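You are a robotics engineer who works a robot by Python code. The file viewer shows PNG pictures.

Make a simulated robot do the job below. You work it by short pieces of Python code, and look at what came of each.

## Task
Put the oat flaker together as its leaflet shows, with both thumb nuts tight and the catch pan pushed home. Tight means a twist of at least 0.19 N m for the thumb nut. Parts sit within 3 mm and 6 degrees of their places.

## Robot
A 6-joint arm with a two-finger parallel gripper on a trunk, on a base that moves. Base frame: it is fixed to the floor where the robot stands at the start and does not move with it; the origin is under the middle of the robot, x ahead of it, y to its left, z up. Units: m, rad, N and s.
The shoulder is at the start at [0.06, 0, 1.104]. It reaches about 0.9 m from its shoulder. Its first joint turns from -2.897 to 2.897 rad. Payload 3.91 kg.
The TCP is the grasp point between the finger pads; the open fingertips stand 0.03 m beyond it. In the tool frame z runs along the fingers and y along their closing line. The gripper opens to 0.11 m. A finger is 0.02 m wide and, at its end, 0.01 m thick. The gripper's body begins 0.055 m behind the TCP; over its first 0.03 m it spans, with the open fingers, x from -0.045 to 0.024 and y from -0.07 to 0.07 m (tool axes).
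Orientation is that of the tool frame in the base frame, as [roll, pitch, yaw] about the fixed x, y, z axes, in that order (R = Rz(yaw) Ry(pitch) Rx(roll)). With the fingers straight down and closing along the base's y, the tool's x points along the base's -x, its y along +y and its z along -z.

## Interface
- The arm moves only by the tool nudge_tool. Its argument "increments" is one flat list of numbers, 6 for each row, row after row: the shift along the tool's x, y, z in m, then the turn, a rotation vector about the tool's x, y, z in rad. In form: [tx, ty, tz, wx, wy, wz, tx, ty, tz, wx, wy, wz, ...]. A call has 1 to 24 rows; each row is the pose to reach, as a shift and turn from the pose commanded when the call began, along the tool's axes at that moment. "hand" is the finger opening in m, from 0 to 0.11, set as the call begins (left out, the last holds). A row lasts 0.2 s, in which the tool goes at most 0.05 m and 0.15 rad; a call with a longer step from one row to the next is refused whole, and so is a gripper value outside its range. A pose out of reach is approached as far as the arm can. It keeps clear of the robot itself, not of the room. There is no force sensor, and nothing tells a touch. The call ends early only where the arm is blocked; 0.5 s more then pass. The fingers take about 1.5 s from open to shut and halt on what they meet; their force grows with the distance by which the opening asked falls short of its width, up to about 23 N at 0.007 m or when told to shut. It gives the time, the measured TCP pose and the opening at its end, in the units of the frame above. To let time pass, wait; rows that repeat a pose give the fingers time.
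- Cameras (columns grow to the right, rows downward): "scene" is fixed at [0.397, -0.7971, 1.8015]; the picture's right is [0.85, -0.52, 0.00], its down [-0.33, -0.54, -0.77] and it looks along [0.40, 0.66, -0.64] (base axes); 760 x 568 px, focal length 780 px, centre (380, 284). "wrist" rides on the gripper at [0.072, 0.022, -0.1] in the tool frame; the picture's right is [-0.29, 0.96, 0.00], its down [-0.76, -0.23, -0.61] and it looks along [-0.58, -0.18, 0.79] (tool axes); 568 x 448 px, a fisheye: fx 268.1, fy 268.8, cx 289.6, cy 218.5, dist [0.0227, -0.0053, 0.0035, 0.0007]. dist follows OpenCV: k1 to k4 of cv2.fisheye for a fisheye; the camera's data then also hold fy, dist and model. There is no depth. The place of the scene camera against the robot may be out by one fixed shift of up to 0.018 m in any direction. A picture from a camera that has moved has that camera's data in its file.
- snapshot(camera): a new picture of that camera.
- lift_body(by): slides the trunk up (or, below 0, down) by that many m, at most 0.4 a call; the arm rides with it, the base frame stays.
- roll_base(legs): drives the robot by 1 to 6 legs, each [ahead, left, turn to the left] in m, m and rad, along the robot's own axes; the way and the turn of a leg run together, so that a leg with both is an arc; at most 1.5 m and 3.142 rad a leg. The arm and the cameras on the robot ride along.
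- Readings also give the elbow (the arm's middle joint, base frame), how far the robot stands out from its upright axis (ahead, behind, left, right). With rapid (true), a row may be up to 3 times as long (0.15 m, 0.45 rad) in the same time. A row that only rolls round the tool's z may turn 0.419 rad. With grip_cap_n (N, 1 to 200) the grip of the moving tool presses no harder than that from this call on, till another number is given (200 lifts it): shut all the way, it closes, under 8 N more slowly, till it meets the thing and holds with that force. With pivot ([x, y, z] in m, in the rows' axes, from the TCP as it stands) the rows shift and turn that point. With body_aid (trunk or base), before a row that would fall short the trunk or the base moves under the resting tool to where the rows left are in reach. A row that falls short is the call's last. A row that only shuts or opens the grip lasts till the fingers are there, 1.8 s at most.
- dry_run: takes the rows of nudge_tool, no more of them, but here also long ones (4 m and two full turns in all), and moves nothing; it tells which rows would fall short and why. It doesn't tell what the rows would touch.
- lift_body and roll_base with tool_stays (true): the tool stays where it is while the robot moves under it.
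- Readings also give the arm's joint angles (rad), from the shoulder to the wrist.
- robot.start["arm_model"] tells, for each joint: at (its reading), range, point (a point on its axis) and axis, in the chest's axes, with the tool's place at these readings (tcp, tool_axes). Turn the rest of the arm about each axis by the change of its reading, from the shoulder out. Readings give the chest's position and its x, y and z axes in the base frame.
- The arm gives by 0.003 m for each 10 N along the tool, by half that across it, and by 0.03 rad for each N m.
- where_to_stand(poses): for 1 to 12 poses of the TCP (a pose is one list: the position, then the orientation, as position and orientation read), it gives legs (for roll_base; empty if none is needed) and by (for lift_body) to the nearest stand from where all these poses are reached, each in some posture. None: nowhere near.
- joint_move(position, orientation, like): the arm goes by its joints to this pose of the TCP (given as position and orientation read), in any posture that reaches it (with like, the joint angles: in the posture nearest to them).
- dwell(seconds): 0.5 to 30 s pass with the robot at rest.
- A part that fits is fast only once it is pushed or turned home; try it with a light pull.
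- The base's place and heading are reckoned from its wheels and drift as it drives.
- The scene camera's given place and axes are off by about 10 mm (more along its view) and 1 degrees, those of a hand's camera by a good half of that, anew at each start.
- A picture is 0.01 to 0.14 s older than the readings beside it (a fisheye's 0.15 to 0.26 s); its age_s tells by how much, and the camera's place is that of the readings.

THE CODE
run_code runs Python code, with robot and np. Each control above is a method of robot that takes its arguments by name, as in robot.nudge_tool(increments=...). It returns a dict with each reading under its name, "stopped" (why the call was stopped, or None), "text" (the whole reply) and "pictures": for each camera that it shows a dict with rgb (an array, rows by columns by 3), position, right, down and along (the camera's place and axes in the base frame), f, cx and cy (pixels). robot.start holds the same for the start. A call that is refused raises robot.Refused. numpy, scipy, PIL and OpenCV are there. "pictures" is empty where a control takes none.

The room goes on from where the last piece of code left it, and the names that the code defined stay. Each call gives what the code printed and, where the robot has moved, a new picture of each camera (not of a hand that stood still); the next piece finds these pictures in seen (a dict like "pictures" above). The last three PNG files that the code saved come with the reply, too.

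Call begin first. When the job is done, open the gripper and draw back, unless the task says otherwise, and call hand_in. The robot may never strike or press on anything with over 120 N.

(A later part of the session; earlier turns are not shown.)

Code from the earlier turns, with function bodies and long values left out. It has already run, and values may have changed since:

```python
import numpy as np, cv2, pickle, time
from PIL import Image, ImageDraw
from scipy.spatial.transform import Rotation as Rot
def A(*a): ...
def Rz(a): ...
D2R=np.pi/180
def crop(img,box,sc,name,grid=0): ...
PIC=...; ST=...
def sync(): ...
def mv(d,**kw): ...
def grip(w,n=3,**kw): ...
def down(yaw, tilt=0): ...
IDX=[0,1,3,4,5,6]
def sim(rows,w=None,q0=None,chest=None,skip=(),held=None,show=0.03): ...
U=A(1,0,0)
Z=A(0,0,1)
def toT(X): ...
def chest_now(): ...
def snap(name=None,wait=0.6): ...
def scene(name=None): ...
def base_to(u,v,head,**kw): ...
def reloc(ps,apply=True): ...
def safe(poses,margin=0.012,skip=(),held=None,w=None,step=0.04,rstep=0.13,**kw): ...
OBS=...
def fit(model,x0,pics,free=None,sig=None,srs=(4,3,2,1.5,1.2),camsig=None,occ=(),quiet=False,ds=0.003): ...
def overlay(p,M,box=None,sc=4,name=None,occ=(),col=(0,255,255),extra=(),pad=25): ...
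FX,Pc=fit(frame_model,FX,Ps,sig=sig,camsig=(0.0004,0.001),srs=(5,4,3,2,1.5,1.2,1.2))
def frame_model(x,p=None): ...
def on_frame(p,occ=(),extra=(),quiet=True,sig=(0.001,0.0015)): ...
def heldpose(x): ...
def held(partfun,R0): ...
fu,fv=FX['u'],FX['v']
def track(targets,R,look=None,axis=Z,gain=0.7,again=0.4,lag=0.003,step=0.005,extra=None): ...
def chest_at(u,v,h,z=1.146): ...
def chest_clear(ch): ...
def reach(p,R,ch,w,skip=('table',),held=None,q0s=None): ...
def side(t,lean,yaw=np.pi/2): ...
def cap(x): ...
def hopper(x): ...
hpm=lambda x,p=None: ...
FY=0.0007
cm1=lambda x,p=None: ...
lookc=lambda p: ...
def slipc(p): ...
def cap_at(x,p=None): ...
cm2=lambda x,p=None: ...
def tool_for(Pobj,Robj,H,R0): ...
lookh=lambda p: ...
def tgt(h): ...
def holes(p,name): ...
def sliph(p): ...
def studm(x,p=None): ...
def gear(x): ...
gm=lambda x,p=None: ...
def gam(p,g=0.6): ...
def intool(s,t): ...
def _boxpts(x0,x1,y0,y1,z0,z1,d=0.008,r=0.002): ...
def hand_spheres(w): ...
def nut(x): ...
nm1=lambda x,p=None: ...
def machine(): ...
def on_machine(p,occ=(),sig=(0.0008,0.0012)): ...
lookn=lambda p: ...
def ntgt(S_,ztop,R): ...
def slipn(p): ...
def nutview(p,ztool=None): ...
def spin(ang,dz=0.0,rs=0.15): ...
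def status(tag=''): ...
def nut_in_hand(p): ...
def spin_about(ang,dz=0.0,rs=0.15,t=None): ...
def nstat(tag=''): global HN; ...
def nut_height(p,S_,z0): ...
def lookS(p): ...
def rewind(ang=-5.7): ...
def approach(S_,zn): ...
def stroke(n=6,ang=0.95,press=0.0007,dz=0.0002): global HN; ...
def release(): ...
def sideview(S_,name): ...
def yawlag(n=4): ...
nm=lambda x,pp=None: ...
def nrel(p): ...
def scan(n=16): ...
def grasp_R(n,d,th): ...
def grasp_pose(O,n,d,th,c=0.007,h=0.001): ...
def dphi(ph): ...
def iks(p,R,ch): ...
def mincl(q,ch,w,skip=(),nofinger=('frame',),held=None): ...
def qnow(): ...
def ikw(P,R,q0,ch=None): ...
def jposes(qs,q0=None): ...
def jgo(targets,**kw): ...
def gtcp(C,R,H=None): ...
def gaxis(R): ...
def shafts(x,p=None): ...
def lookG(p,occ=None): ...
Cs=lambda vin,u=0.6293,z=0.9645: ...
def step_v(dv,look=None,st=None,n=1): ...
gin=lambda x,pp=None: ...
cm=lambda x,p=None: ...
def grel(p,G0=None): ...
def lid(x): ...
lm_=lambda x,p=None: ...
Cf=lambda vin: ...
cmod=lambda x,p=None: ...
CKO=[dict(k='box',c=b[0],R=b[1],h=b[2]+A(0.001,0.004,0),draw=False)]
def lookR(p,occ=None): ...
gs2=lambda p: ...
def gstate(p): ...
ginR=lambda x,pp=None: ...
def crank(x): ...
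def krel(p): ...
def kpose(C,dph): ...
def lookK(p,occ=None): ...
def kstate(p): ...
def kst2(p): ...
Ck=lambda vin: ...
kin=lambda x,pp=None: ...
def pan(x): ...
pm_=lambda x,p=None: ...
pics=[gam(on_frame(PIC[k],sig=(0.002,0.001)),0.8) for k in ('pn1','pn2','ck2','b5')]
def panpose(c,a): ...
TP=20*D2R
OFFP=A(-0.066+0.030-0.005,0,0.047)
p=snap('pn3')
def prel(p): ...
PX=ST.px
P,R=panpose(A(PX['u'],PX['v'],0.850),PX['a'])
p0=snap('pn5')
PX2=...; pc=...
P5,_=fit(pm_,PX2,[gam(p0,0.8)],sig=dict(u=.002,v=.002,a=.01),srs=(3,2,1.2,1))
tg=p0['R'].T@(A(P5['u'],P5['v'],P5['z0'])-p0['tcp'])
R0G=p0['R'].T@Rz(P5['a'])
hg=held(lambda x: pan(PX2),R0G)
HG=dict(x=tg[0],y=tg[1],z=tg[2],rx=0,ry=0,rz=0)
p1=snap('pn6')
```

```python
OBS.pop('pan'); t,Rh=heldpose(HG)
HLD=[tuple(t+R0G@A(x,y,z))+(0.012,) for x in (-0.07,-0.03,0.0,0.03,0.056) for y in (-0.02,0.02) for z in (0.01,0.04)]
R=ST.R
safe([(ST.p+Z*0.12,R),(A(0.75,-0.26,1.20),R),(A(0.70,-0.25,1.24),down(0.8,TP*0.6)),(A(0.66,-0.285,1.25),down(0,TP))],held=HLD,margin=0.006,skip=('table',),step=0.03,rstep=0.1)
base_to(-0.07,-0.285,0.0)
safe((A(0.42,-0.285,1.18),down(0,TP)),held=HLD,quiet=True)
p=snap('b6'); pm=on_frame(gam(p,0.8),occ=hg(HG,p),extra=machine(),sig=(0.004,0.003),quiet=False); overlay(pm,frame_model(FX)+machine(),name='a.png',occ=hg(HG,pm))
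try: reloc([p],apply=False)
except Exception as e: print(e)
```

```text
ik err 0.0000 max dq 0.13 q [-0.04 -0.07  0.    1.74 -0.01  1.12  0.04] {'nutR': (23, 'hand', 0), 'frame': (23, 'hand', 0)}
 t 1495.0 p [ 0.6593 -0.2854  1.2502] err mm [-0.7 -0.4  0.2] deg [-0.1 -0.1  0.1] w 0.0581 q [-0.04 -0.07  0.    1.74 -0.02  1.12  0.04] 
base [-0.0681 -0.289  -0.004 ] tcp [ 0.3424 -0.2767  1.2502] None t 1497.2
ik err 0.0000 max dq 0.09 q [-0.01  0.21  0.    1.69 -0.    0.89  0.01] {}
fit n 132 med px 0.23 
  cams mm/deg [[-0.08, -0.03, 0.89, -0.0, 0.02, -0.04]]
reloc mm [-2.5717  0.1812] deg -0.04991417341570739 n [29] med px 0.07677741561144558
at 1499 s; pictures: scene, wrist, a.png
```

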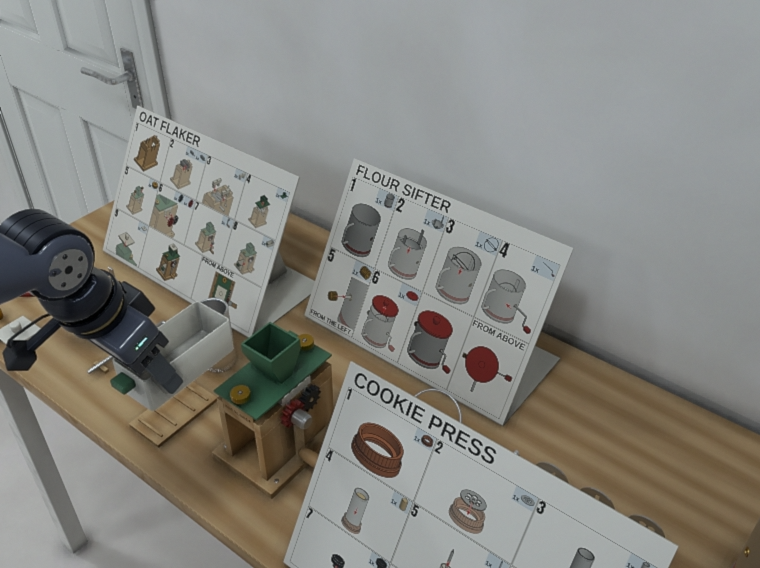

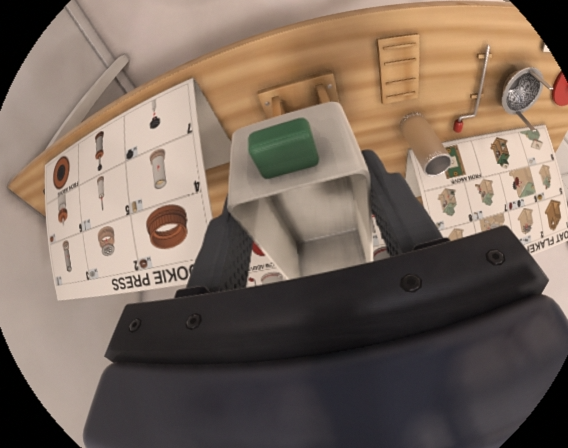

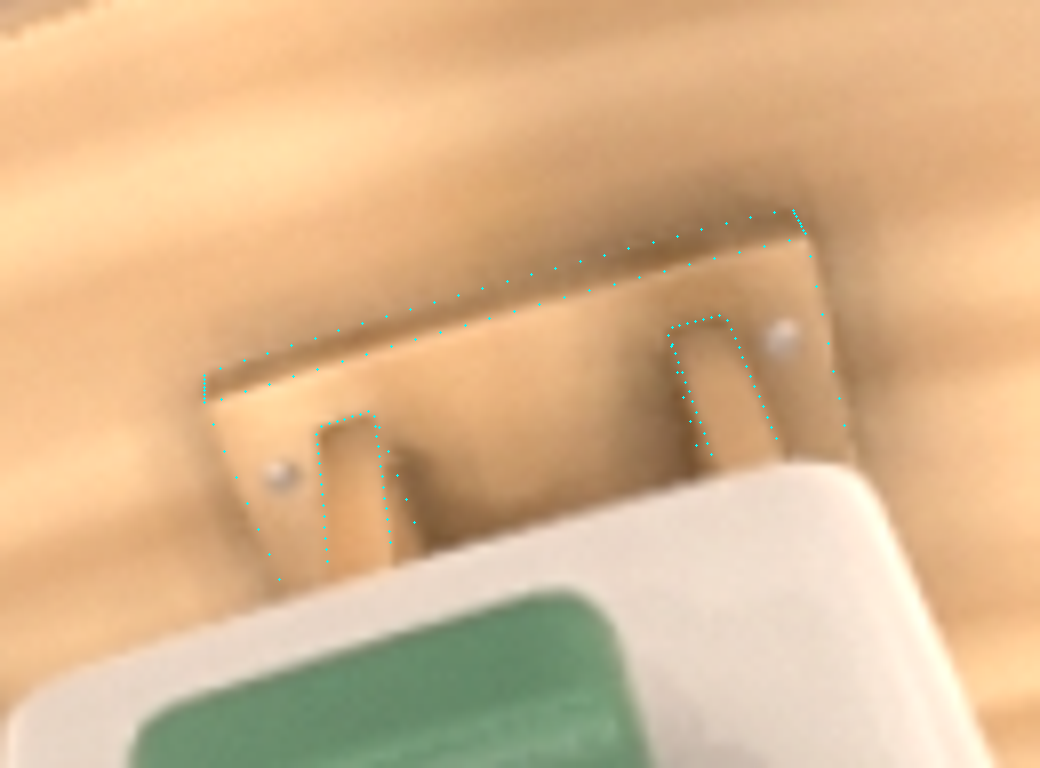

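```python
safe((A(0.375,-0.285,1.20),down(0,TP)),held=HLD,quiet=True)
r=robot.lift_body(by=-0.2); ST.last=r; sync(); print(r['chest position'],r['stopped'],ST.p)
RP=(heldpose(HG)[1]@R0G).T; print(RP[:,2])
def lookP(p,sig=(0.0012,0.001)):
    q=on_frame(gam(p,0.8),occ=hg(HG,p)+CKO,extra=machine(),sig=sig); q['dk']=(q['tcp']-p['tcp'])*1000; q['dr']=Rot.from_matrix(q['R']@p['R'].T).as_rotvec()/D2R; return q
out=[]
for k,C in enumerate([A(0.425,fv+0.055,0.93),A(0.425,fv-0.04,0.93),A(0.44,fv,0.965)]):
    safe((gtcp(C,RP),RP),held=HLD,quiet=True,step=0.025); p=lookP(snap('pe%d'%k),(0.003,0.001)); out.append(p); print(p['dk'],p['dr'])
    overlay(p,frame_model(FX)+machine(),name='abc'[k]+'.png',occ=hg(HG,p))
```

```text
ik err 0.0000 max dq 0.07 q [-0.01  0.07  0.    1.78 -0.    0.95  0.01] {}
[0.0327, -0.2909, 0.9485] None [ 0.375  -0.2847  1.0021]
[ 0.3422 -0.0006 -0.9396]
ik err 0.0000 max dq 0.07 q [-0.18  0.13  0.    1.79 -0.08  0.88  0.22] {}
[-0.4677 -1.212  -0.0007] [-0.0018  0.0007 -0.0022]
ik err 0.0000 max dq 0.09 q [ 0.12  0.12  0.    1.79  0.05  0.88 -0.14] {}
[ 0.5964 -0.3246  1.2206] [-0.     -0.0038 -0.001 ]
ik err 0.0000 max dq 0.05 q [-0.01  0.12  0.    1.69 -0.    0.99  0.01] {'frame': (25, 'held', 2), 'nutF': (26, 'held', 2)}
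[ 0.1186 -0.063   0.8813] [ 0.0028 -0.0009 -0.0003]
at 1508 s; pictures: scene, wrist, a.png, b.png, c.png
```

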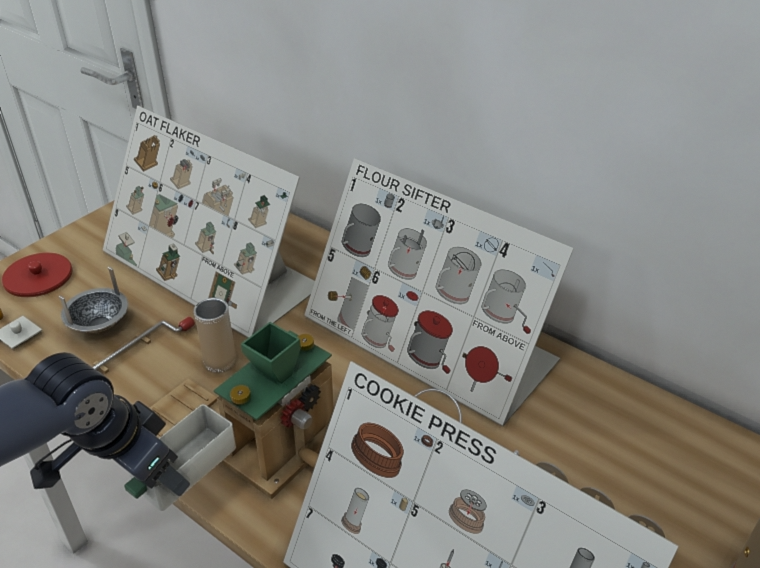

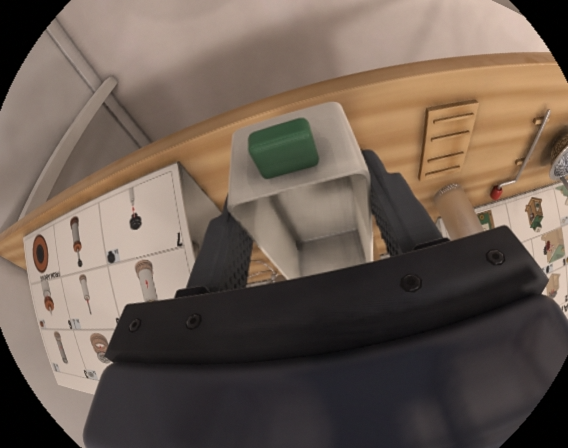

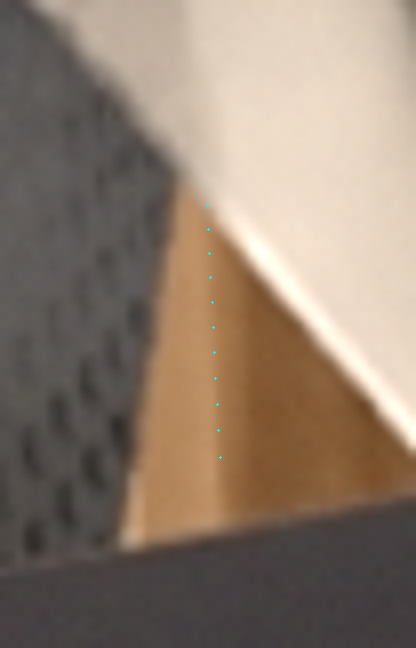

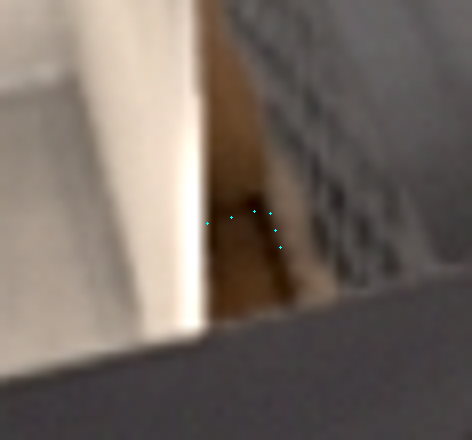

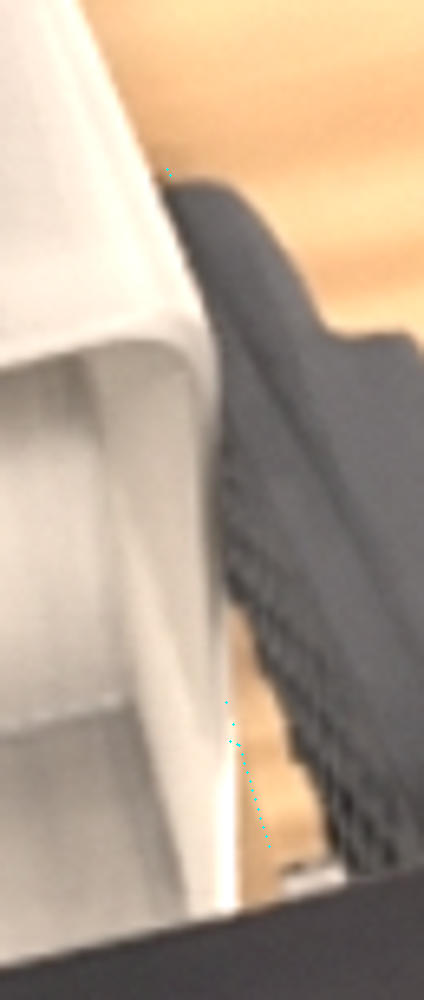

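```python
out=[]
for k,(P,tl) in enumerate([(A(0.40,fv,1.05),50),(A(0.43,fv,1.04),68)]):
    safe((P,down(0,tl*D2R)),held=HLD,quiet=True,step=0.025,rstep=0.08); p=lookP(snap('pe%d'%k),(0.003,0.001)); out.append(p); print(p['dk'],p['dr'],p['q'])
    overlay(p,frame_model(FX)+machine(),name='abc'[k]+'.png',occ=hg(HG,p))
```

```text
ik err 0.0000 max dq 0.09 q [-0.01 -0.1   0.    1.96 -0.02  0.4   0.03] {'nutF': (19, 'held', 2), 'frame': (20, 'held', 1)}
[-0.2113 -0.4264  0.4657] [ 0.0101  0.0079 -0.0027] [-0.01  -0.094  0.     1.96  -0.016  0.401  0.026]
ik err 0.0408 max dq 1.59 q [-0.01  0.    0.    2.1  -2.86  0.15  3.  ] {}
Traceback (most recent call last):
  File "code208", line 3, in <module>
    safe((P,down(0,tl*D2R)),held=HLD,quiet=True,step=0.025,rstep=0.08); p=lookP(snap('pe%d'%k),(0.003,0.001)); out.append(p); print(p['dk'],p['dr'],p['q'])
    ~~~~^^^^^^^^^^^^^^^^^^^^^^^^^^^^^^^^^^^^^^^^^^^^^^^^^^^^^^^^^^^^^^
Exception: unsafe path
at 1510 s; pictures: scene, wrist, a.png
```

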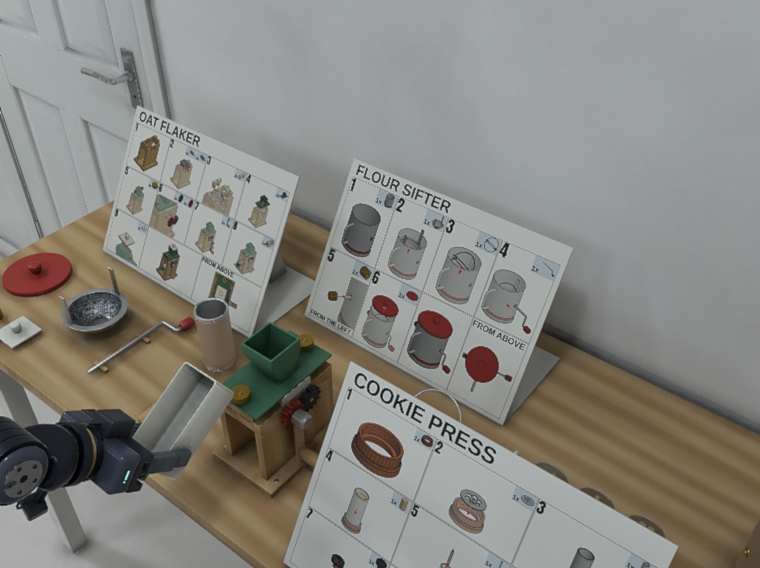

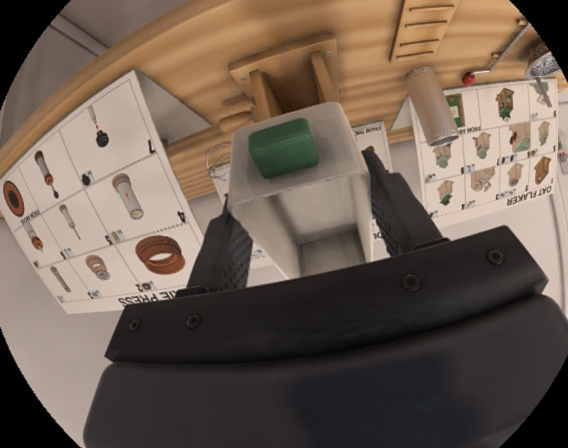

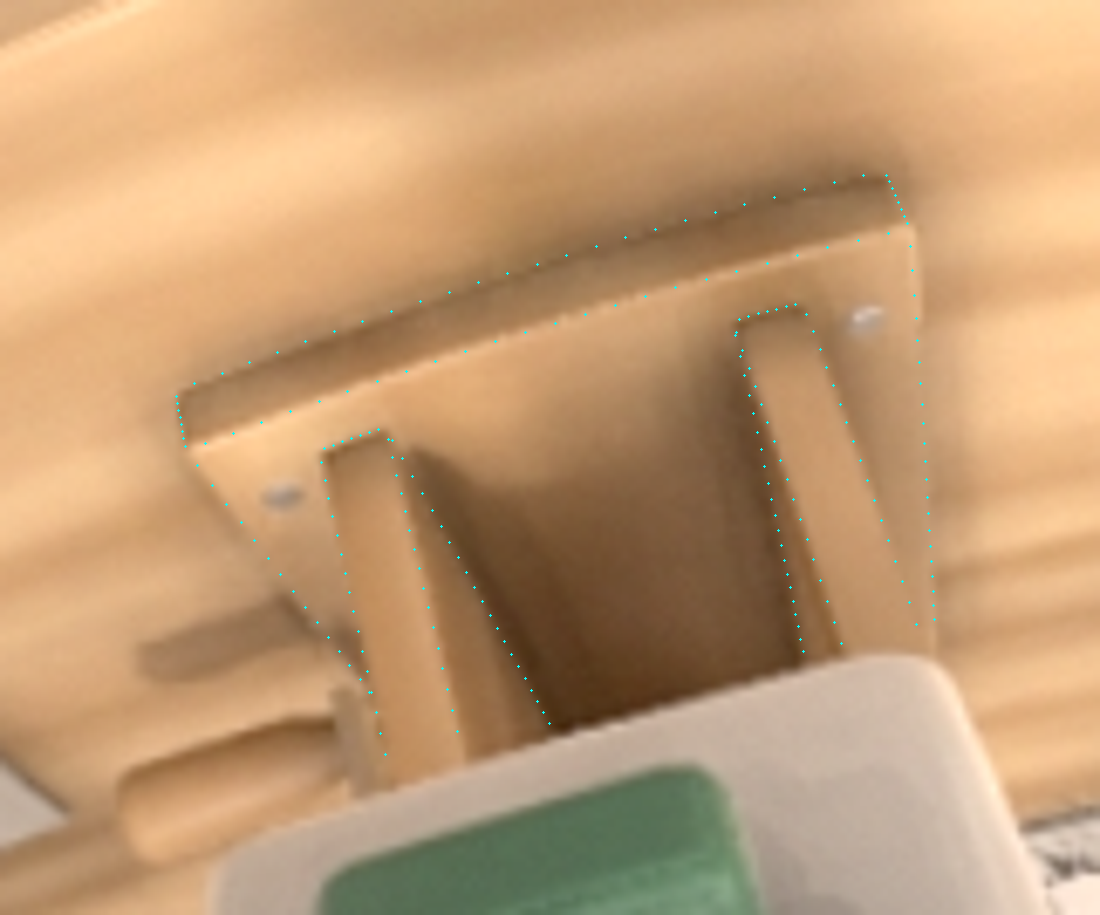

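```python
off=A(-0.0002,-0.0003,0.0005); ST.g=ST.g+off; ST.p=ST.p+off
RP=down(0,TP); zb=0.8678
safe([(A(0.385,fv,1.0),RP),(gtcp(A(0.43,fv,zb+0.01),RP),RP)],held=HLD,step=0.02,rstep=0.08,margin=0.005,quiet=True)
def pstate(p):
    C=p['tcp']+p['R']@heldpose(HG)[0]; Rw=p['R']@R0G; F=C+Rw@A(PX2['L'],0,0)
    return 'far end %s yaw %.2f cmd-act %s'%(np.round(F-A(0,fv,0),4),np.arctan2(Rw[1,0],Rw[0,0])/D2R,np.round((ST.p-p['tcp'])*1000,1))
ST.pic=snap()
track([gtcp(A(u,fv,zb),RP) for u in (0.44,0.452,0.460,0.465,0.468)],RP,axis=U,gain=0.7,again=0.5,extra=pstate,step=0.006)
s=scene('sp1'); overlay(s,frame_model(FX),name='a.png',extra=hg(HG,ST.pic),box=(150,400,300,540),sc=7)
```

```text
ik err 0.0000 max dq 0.08 q [-0.01  0.21  0.    1.88 -0.    0.7   0.01] {'nutF': (24, 'held', 2), 'table': (25, 'held', 10), 'frame': (27, 'held', 3)}
  at [ 0.3987 -0.2852  0.916 ] err [0.77 0.26 3.17] [ 0.25 -0.05 -0.31] w 0.0581 far end [ 0.5056 -0.0001  0.871 ] yaw -0.32 cmd-act [0.3 1.2 1.6]
  at [ 0.4107 -0.2852  0.916 ] err [0.98 1.   0.81] [0.29 0.02 0.23] w 0.0581 far end [0.5177 0.0017 0.8686] yaw 0.21 cmd-act [0.  0.3 1.8]
  at [ 0.4187 -0.2852  0.916 ] err [ 0.58 -0.01  0.17] [-0.15 -0.21  0.25] w 0.0581 far end [0.5255 0.0003 0.8683] yaw 0.24 cmd-act [0.4 0.6 1.8]
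  at [ 0.4237 -0.2852  0.916 ] err [-0.24  0.29 -0.64] [-0.18 -0.05 -0.07] w 0.0581 far end [0.5296 0.     0.8672] yaw -0.08 cmd-act [1.3 0.3 2.5]
  at [ 0.4267 -0.2852  0.916 ] err [ 0.92  0.21 -0.25] [-0.21 -0.05 -0.09] w 0.0581 far end [ 0.5337 -0.0001  0.8676] yaw -0.10 cmd-act [0.1 0.1 2.6]
at 1520 s; pictures: scene, wrist, a.png
```

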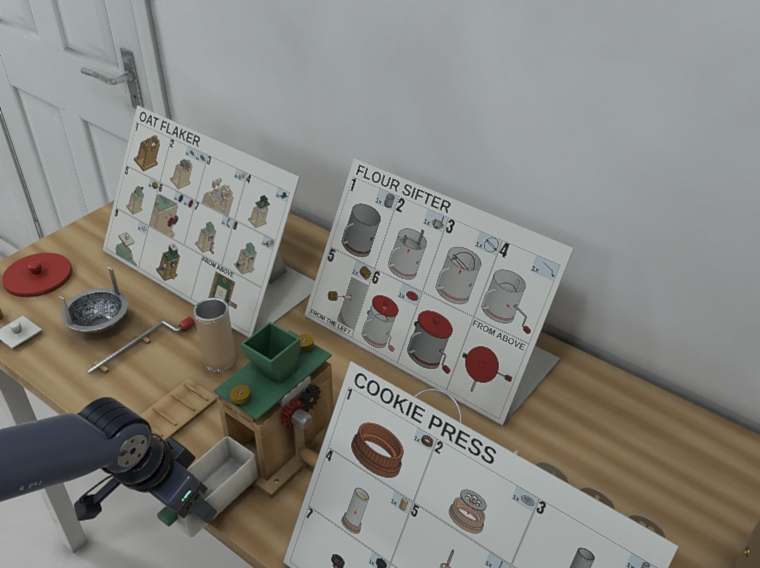

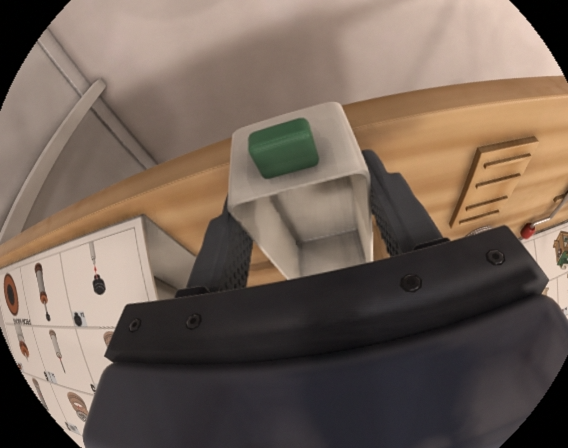

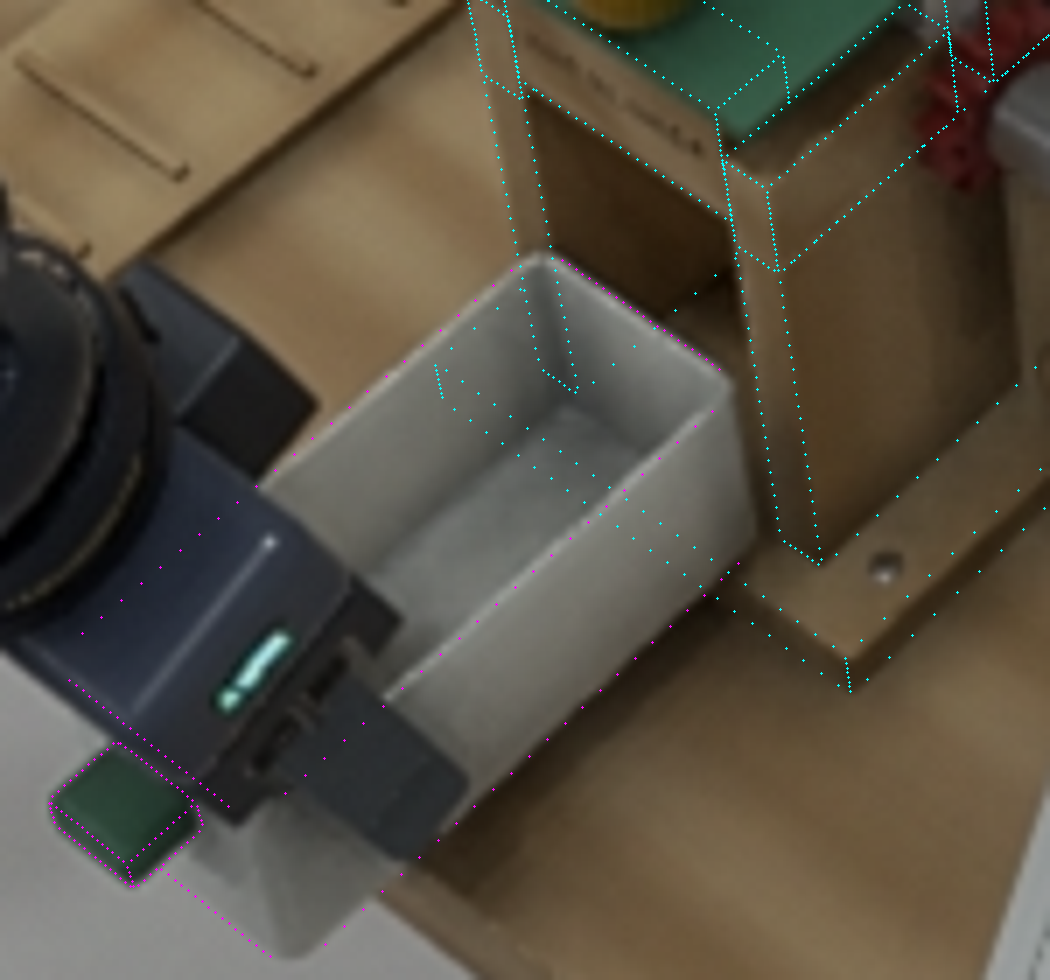

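```python
ok=track([gtcp(A(u,fv,zb),RP) for u in (0.470,0.472,0.474,0.476,0.478,0.481,0.485,0.49)],RP,axis=U,gain=0.4,again=0.3,extra=pstate,step=0.004,lag=0.003)
crop(scene(),(150,400,300,540),6,'a.png')
```

```text
at [ 0.4287 -0.2852  0.916 ] err [-0.8  -0.75  0.46] [-0.15 -0.02 -0.19] w 0.0581 far end [ 0.534  -0.0012  0.8683] yaw -0.20 cmd-act [0.9 1.  2. ]
  at [ 0.4307 -0.2852  0.916 ] err [-0.45 -0.11  0.07] [-0.18 -0.03 -0.11] w 0.0581 far end [ 0.5363 -0.0005  0.8679] yaw -0.12 cmd-act [0.6 0.7 2.2]
  at [ 0.4327 -0.2852  0.916 ] err [-0.35  0.25  0.1 ] [ 0.18  0.36 -0.11] w 0.0581 far end [0.5381 0.0002 0.8672] yaw -0.12 cmd-act [0.5 0.4 2.1]
  at [ 0.4347 -0.2852  0.916 ] err [ 0.13 -0.15  0.48] [ 0.22  0.34 -0.12] w 0.0581 far end [ 0.5406 -0.0002  0.8676] yaw -0.13 cmd-act [-0.   0.7  1.7]
  at [ 0.4367 -0.2852  0.916 ] err [0.13 0.37 0.12] [ 0.07 -0.21 -0.1 ] w 0.0581 far end [0.5431 0.0002 0.8683] yaw -0.11 cmd-act [-0.   0.2  1.9]
  at [ 0.4397 -0.2852  0.916 ] err [ 1.01 -0.2  -0.2 ] [ 0.11 -0.27 -0.12] w 0.0581 far end [ 0.547  -0.0004  0.8681] yaw -0.13 cmd-act [-0.9  0.6  2.1]
  at [ 0.4437 -0.2852  0.916 ] err [ 0.68  0.81 -0.31] [-0.23  0.22 -0.11] w 0.0581 far end [0.5503 0.0004 0.8671] yaw -0.12 cmd-act [-0.6 -0.3  2.3]
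  at [ 0.4487 -0.2852  0.916 ] err [ 0.59  0.37 -0.17] [ 0.07 -0.11  0.44] w 0.0581 far end [0.5554 0.0012 0.8678] yaw 0.43 cmd-act [-0.5 -0.2  2.3]
at 1530 s; pictures: scene, wrist, a.png
```

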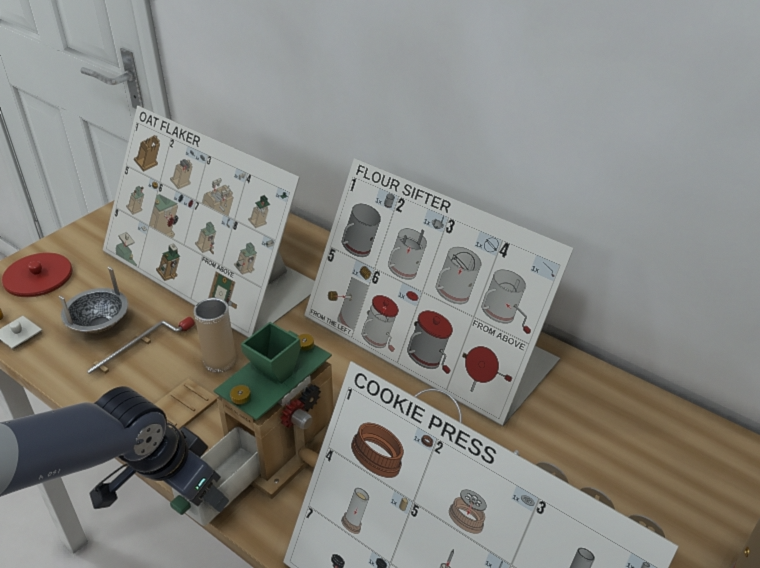

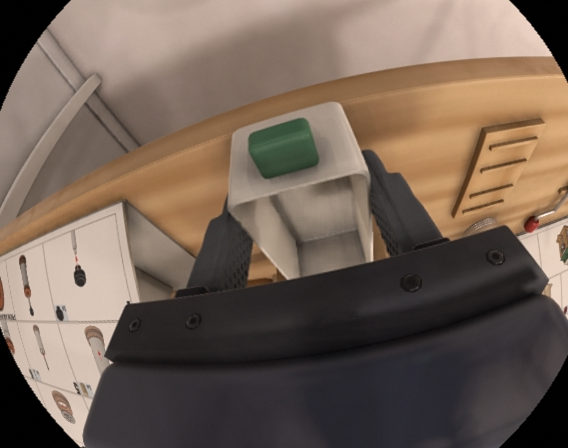

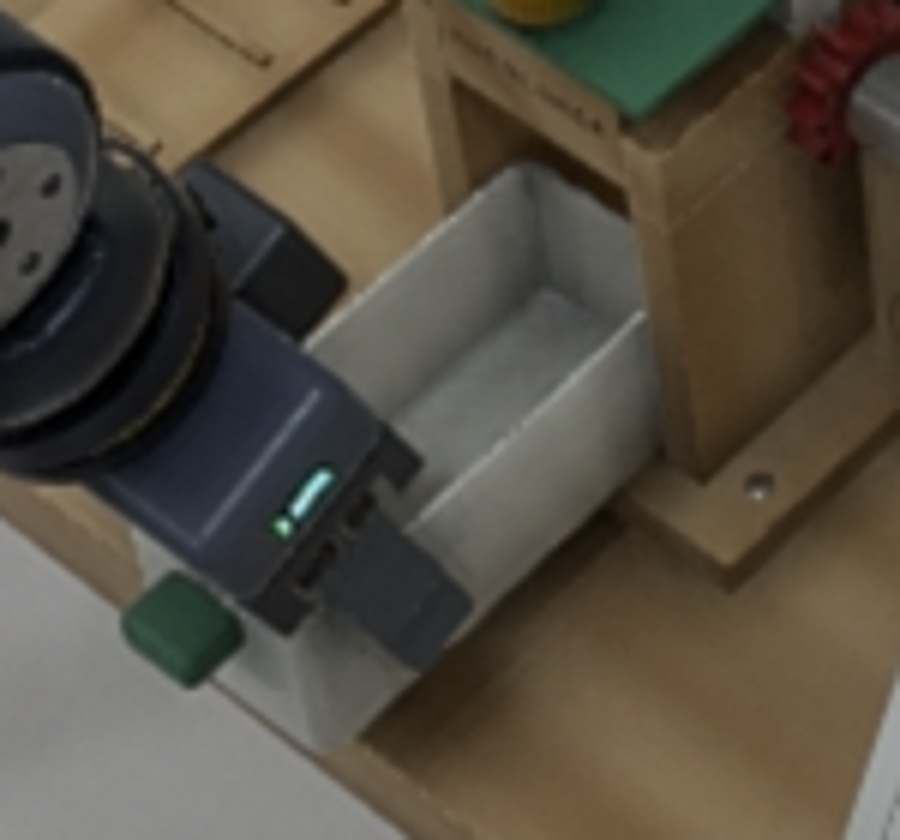

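```python
sim([(gtcp(A(0.544,fv,zb-0.003),RP),RP)],w=0.07)
ok=track([gtcp(A(u,fv,zb-d),RP) for u,d in ((0.497,0),(0.505,0),(0.513,0),(0.521,0),(0.529,0.0005),(0.537,0.001),(0.544,0.0015))],RP,axis=U,gain=0.35,again=0.2,extra=pstate,step=0.004,lag=0.003)
if ok: track([gtcp(A(0.544,fv,z),RP) for z in (0.8655,0.8645,0.8638)],RP,axis=Z,gain=0.2,again=0.1,extra=pstate,lag=0.0015)
crop(scene(),(150,400,300,540),6,'a.png')
```

```text
ik err 0.0000 max dq 0.00 q [-0.01  0.5   0.    1.53 -0.    0.76  0.01] {'frame': (8, 'hand', 0), 'nutF': (14, 'hand', 0), 'studF': (18, 'hand', 0)}
  at [ 0.4557 -0.2852  0.916 ] err [0.33 0.09 0.73] [ 0.01  0.   -0.13] w 0.0581 far end [ 0.5621 -0.0002  0.8685] yaw -0.14 cmd-act [-0.8 -0.   1.5]
  at [ 0.4637 -0.2852  0.916 ] err [-0.07  0.03  0.02] [ 0.06  0.07 -0.01] w 0.0581 far end [0.5696 0.0001 0.8677] yaw -0.02 cmd-act [-0.4  0.   1.9]
  at [ 0.4717 -0.2852  0.916 ] err [0.1  0.53 0.26] [-0.01  0.02 -0.04] w 0.0581 far end [0.5779 0.0004 0.868 ] yaw -0.05 cmd-act [-0.6 -0.5  1.7]
  at [ 0.4797 -0.2852  0.916 ] err [-0.29 -0.09 -0.32] [0.08 0.09 0.24] w 0.0581 far end [0.5854 0.0004 0.8673] yaw 0.23 cmd-act [-0.2 -0.1  2.2]
  at [ 0.4877 -0.2852  0.9155] err [ 0.11 -0.29  0.93] [0.03 0.11 0.18] w 0.0581 far end [0.5938 0.0001 0.868 ] yaw 0.17 cmd-act [-0.6  0.2  1.3]
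  at [ 0.4957 -0.2852  0.915 ] err [ 0.71  0.1  -0.1 ] [0.03 0.11 0.19] w 0.0581 far end [0.6024 0.0005 0.8665] yaw 0.18 cmd-act [-1.2 -0.1  2.4]
  at [ 0.5027 -0.2852  0.9145] err [-0.27  0.42  0.69] [0.01 0.12 0.2 ] w 0.0581 far end [0.6084 0.0008 0.8668] yaw 0.19 cmd-act [-0.2 -0.5  1.9]
  at [ 0.5027 -0.2852  0.9137] err [-0.39  0.45  0.32] [-0.    0.16  0.2 ] w 0.0581 far end [0.6082 0.0008 0.8655] yaw 0.19 cmd-act [-0.  -0.6  1.6]
  at [ 0.5027 -0.2852  0.9127] err [-0.21  0.15 -0.1 ] [0.04 0.15 0.23] w 0.0581 far end [0.6084 0.0006 0.8641] yaw 0.22 cmd-act [-0.1 -0.4  2. ]
  at [ 0.5027 -0.2852  0.912 ] err [-0.19  0.18  0.64] [0.04 0.11 0.21] w 0.0581 far end [0.6085 0.0006 0.8642] yaw 0.20 cmd-act [-0.1 -0.5  1.3]
at 1543 s; pictures: scene, wrist, a.png
```

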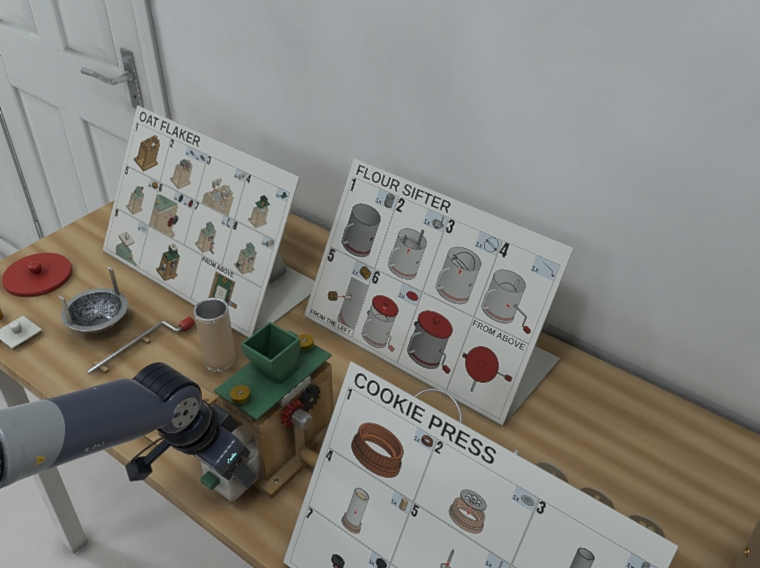

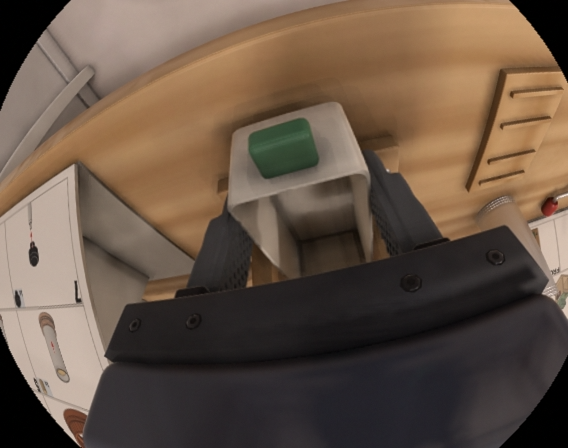

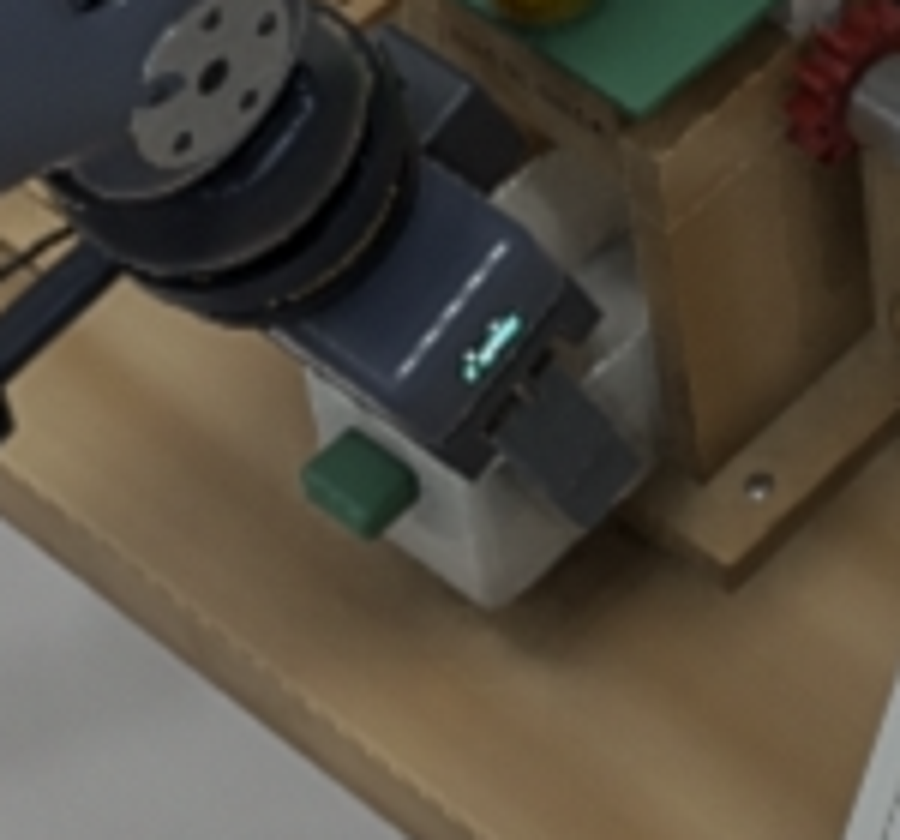

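```python
grip(0.074,n=4,quiet=True)
safe((ST.p+A(-0.03,0,0.01),RP),margin=0.004,step=0.01,quiet=True); safe((ST.p+A(-0.045,0,0.01),RP),margin=0.004,step=0.015,quiet=True)
RH=down(0,38*D2R)
safe((A(0.42,fv-FY,0.93),RH),hand=0.04,step=0.015,rstep=0.08,quiet=True)
PI_=dict(PX2,u=0.5437,v=fv+0.0003,z0=0.8645,a=0.0)
p0=snap('ph1'); p=on_frame(gam(p0,0.8),occ=pm_(PI_),sig=(0.001,0.001)); print((p['tcp']-p0['tcp'])*1000,p['q'])
PI_,_=fit(pm_,PI_,[p],sig=dict(u=.003,v=.001,a=.01),srs=(3,2,1.2,1),occ=frame_model(FX)); overlay(p,pm_(PI_),name='a.png',extra=frame_model(FX),pad=60)
```

```text
ik err 0.0000 max dq 0.02 q [-0.01  0.42  0.    1.62 -0.    0.76  0.01] {'frame': (16, 'hand', 0), 'nutF': (19, 'hand', 0), 'studF': (25, 'hand', 0)}
ik err 0.0000 max dq 0.03 q [-0.01  0.29  0.    1.75 -0.    0.75  0.01] {}
ik err 0.0000 max dq 0.12 q [-0.01  0.2   0.    1.99 -0.02  0.29  0.02] {}
[ 0.0926 -0.3788  0.5545] [-0.01   0.202  0.     1.988 -0.016  0.29   0.028]
fit n 111 med px 0.25 u=0.5454(0.0002) v=-0.2845(0.0002) a=0.0144(0.0027)
at 1548 s; pictures: scene, wrist, a.png
```

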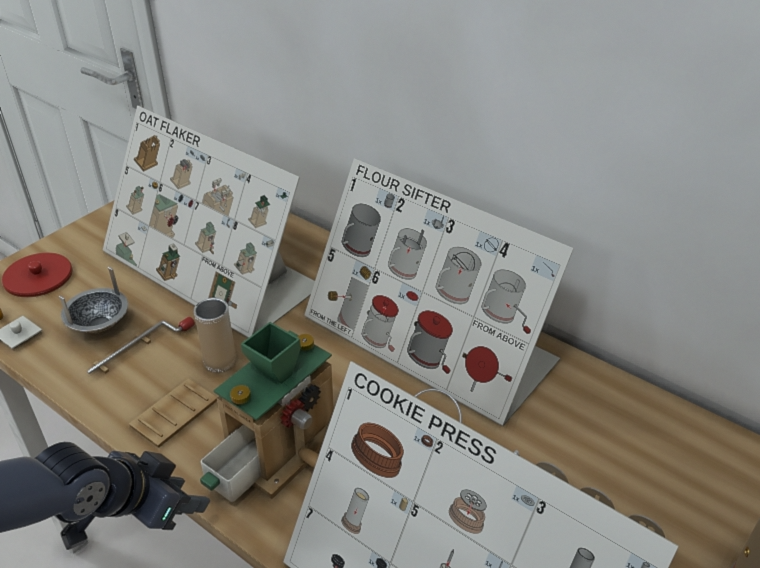

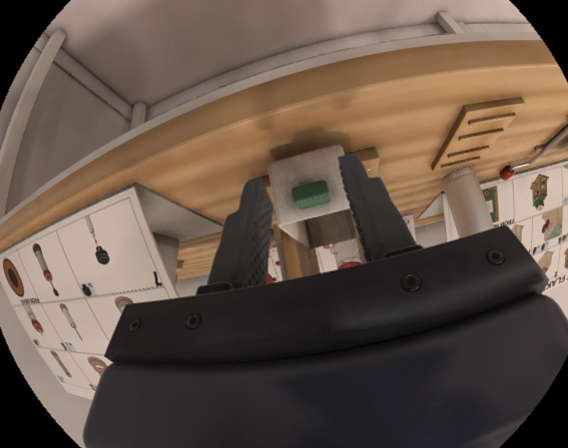

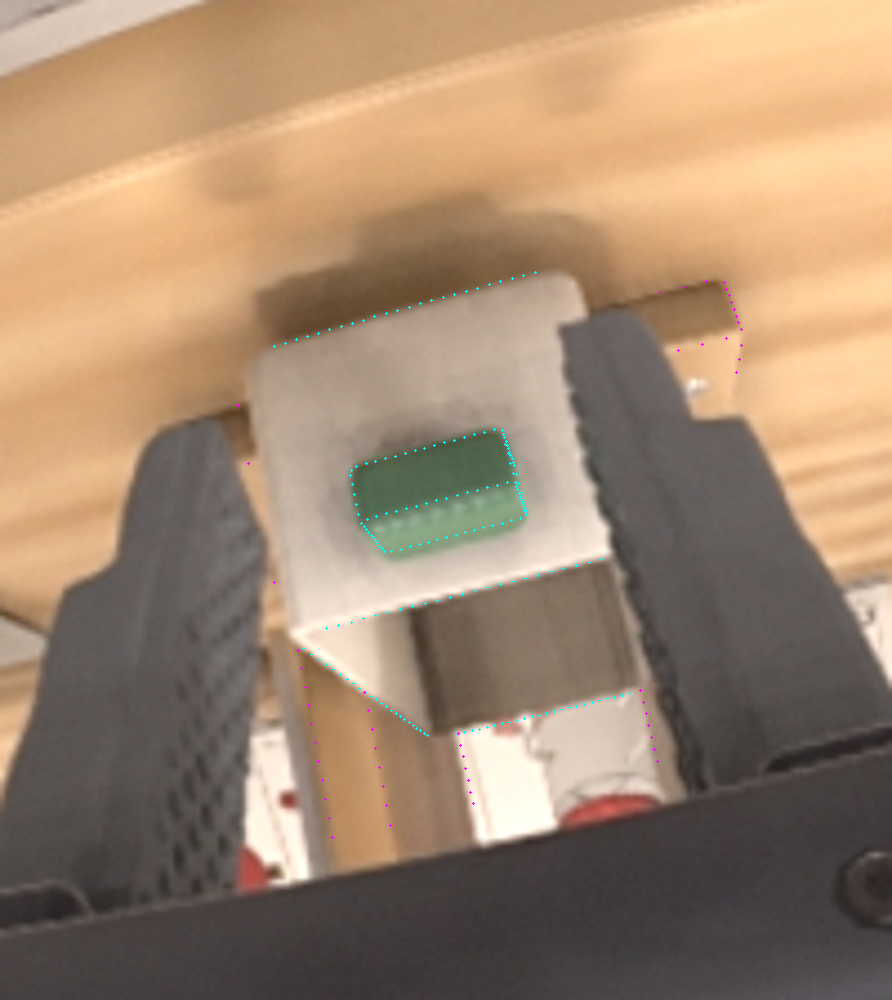

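```python
fo=RH@A(-0.01,FY,0.0295)
Ph=lambda uc: A(uc-PX2['L']-0.003,fv-0.0002,0.901)-fo
ST.pic=snap(); track([Ph(0.5454)+A(-0.012,0,0.003),Ph(0.5454)+A(-0.004,0,0),Ph(0.5454)],RH,axis=U,step=0.006)
grip(0.0,n=4,grip_cap_n=8,quiet=True); grip(0.0,n=2,grip_cap_n=200)
def pin_(p0):
    g=dict(PI_,u=(p0['tcp']+fo)[0]+0.003+PX2['L'],a=0.0)
    p=on_frame(gam(p0,0.8),occ=pm_(g),extra=machine(),sig=(0.001,0.001)); x,_=fit(pm_,g,[p],sig=dict(u=.002,v=.001,a=.005),srs=(2,1.2,1),occ=frame_model(FX),quiet=True); ST.px=x; ST.pp=p
    return 'pan u %.4f dv %.1f a %.2f | by hand %.4f cmd-act %s'%(x['u'],(x['v']-fv)*1e3,x['a']/D2R,g['u'],np.round((ST.p-p0['tcp'])*1e3,1))
sim([(Ph(0.618),RH)],w=0.034)
ST.pic=snap(); ok=track([Ph(u) for u in (0.553,0.562,0.571,0.58,0.589,0.596,0.601)],RH,axis=U,gain=0.3,again=0.2,extra=pin_,step=0.004,lag=0.003)
overlay(ST.pp,pm_(ST.px),name='a.png',extra=frame_model(FX),pad=60,occ=frame_model(FX))
```

```text
at [ 0.4396 -0.2854  0.9211] err [ 0.4  -0.01  2.21] [ 0.23  0.12 -0.29] w 0.0402 
  at [ 0.4476 -0.2854  0.9181] err [ 1.03 -0.21  0.55] [-0.15 -0.21  0.29] w 0.0402 
  at [ 0.4516 -0.2854  0.9181] err [0.79 0.48 0.57] [-0.17 -0.13  0.17] w 0.0402 
 t 1556.2 p [ 0.4518 -0.2845  0.9183] err mm [-0.4  0.4 -2.7] deg [ 0.2  0.2 -0.3] w 0.0235 q [-0.01  0.3   0.    1.91 -0.03  0.27  0.04] 
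ik err 0.0000 max dq 0.00 q [-0.01  0.47  0.    1.68 -0.01  0.33  0.01] {'frame': (-17, 'finger', 0), 'nutF': (13, 'hand', 0), 'studF': (19, 'hand', 0)}
  at [ 0.4592 -0.2854  0.9181] err [0.81 0.24 1.38] [ 0.02  0.28 -0.08] w 0.0235 pan u 0.5545 dv -0.1 a -0.01 | by hand 0.5538 cmd-act [-0.   0.2  1.6]
  at [ 0.4682 -0.2854  0.9181] err [-0.1   0.42  0.62] [ 0.05  0.27 -0.05] w 0.0235 pan u 0.5620 dv 0.6 a 0.12 | by hand 0.5619 cmd-act [ 0.9 -0.1  1.9]
  at [ 0.4772 -0.2854  0.9181] err [0.75 0.66 0.74] [-0.06 -0.3   0.01] w 0.0235 pan u 0.5721 dv -0.1 a -0.13 | by hand 0.5717 cmd-act [ 0.  -0.4  1.6]
  at [ 0.4862 -0.2854  0.9181] err [0.69 0.25 0.82] [-0.01 -0.09  0.19] w 0.0235 pan u 0.5803 dv 0.2 a -0.05 | by hand 0.5807 cmd-act [ 0.1 -0.2  1.3]
  at [ 0.4952 -0.2854  0.9181] err [1.33 0.18 0.37] [ 0.07 -0.22  0.2 ] w 0.0235 pan u 0.5906 dv -0.1 a -0.06 | by hand 0.5903 cmd-act [-0.5 -0.2  1.5]
  at [ 0.5022 -0.2854  0.9181] err [-0.34  0.6   0.21] [ 0.04 -0.19  0.18] w 0.0235 pan u 0.5960 dv 0.2 a -0.03 | by hand 0.5957 cmd-act [ 1.1 -0.7  1.6]
  at [ 0.5072 -0.2854  0.9181] err [0.62 0.55 0.14] [ 0.02 -0.15  0.14] w 0.0235 pan u 0.6020 dv 0.2 a -0.02 | by hand 0.6016 cmd-act [ 0.2 -0.8  1.6]
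at 1567 s; pictures: scene, wrist, a.png
```

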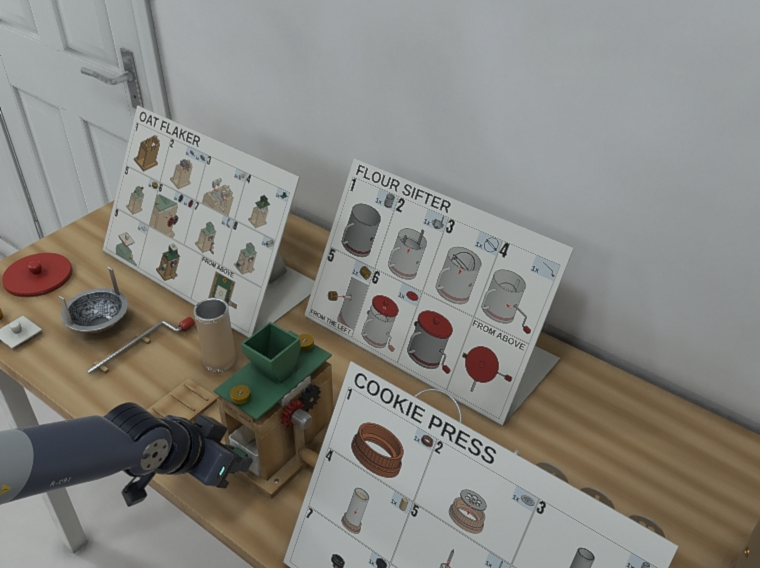

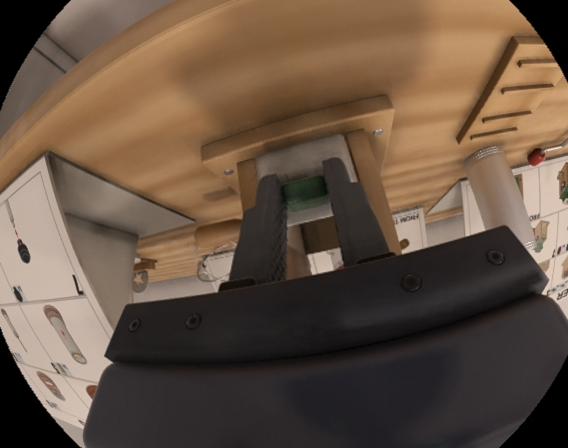

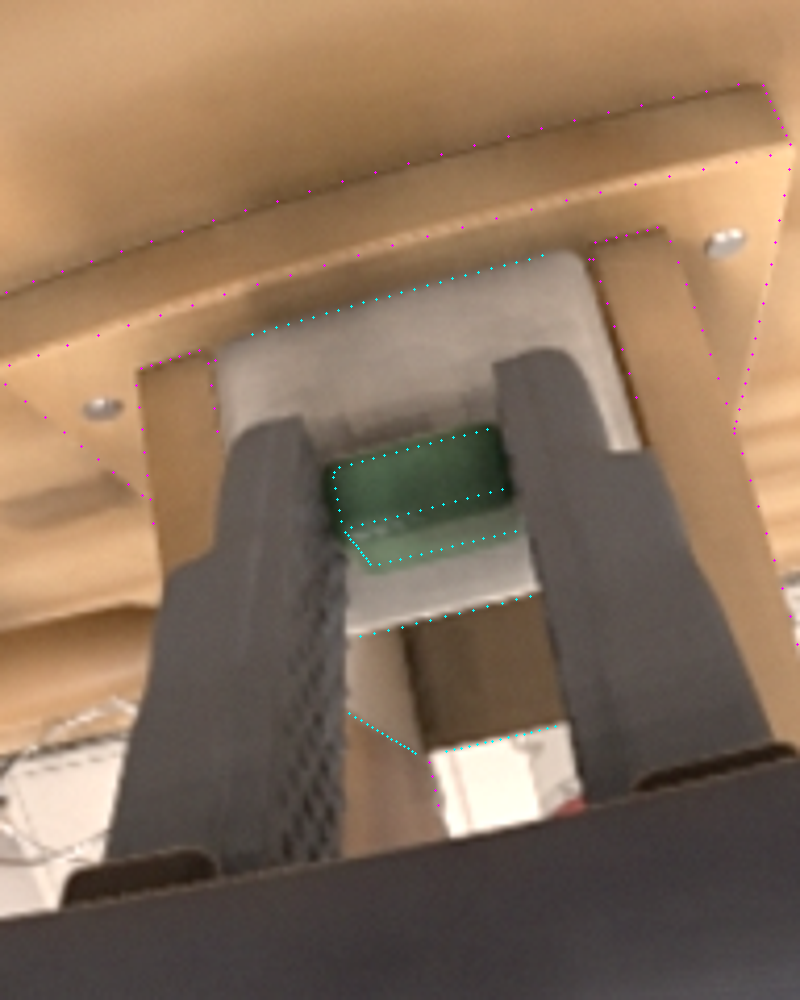

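```python
def step_u(du,n=1):
    for i in range(n):
        mv([du,0,0],quiet=True,step=0.003); p=snap(); ST.pic=p; print('du %+.1f'%(du*1e3),pin_(p))
for i in range(14):
    step_u(0.0015)
    if (ST.p-ST.pic['tcp'])[0]>0.0042: break
overlay(ST.pp,pm_(ST.px),name='a.png',extra=frame_model(FX),pad=60,occ=frame_model(FX))
```

```text
du +1.5 pan u 0.6025 dv 0.2 a -0.09 | by hand 0.6026 cmd-act [ 0.7 -0.4  1.5]
du +1.5 pan u 0.6039 dv 0.1 a -0.05 | by hand 0.6034 cmd-act [ 1.4 -0.7  1.7]
du +1.5 pan u 0.6056 dv 0.2 a 0.04 | by hand 0.6053 cmd-act [ 1.  -0.9  1.4]
du +1.5 pan u 0.6077 dv 0.3 a 0.04 | by hand 0.6072 cmd-act [ 0.5 -1.   1.8]
du +1.5 pan u 0.6090 dv 0.4 a 0.15 | by hand 0.6085 cmd-act [ 0.8 -0.2  1.6]
du +1.5 pan u 0.6109 dv 0.3 a 0.01 | by hand 0.6105 cmd-act [ 0.3 -0.2  1.7]
du +1.5 pan u 0.6114 dv 0.4 a -0.02 | by hand 0.6117 cmd-act [ 0.6 -0.9  1.5]
du +1.5 pan u 0.6146 dv 0.2 a 0.05 | by hand 0.6144 cmd-act [-0.6 -0.3  1.5]
du +1.5 pan u 0.6147 dv 0.2 a -0.02 | by hand 0.6148 cmd-act [ 0.5 -1.1  1.7]
du +1.5 pan u 0.6152 dv 0.4 a 0.09 | by hand 0.6150 cmd-act [ 1.8 -0.9  1.7]
du +1.5 pan u 0.6141 dv 0.8 a 0.23 | by hand 0.6147 cmd-act [ 3.6 -0.8  2.7]
du +1.5 pan u 0.6144 dv 0.7 a 0.19 | by hand 0.6147 cmd-act [ 5.1 -0.9  2.6]
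at 1580 s; pictures: scene, wrist, a.png
```

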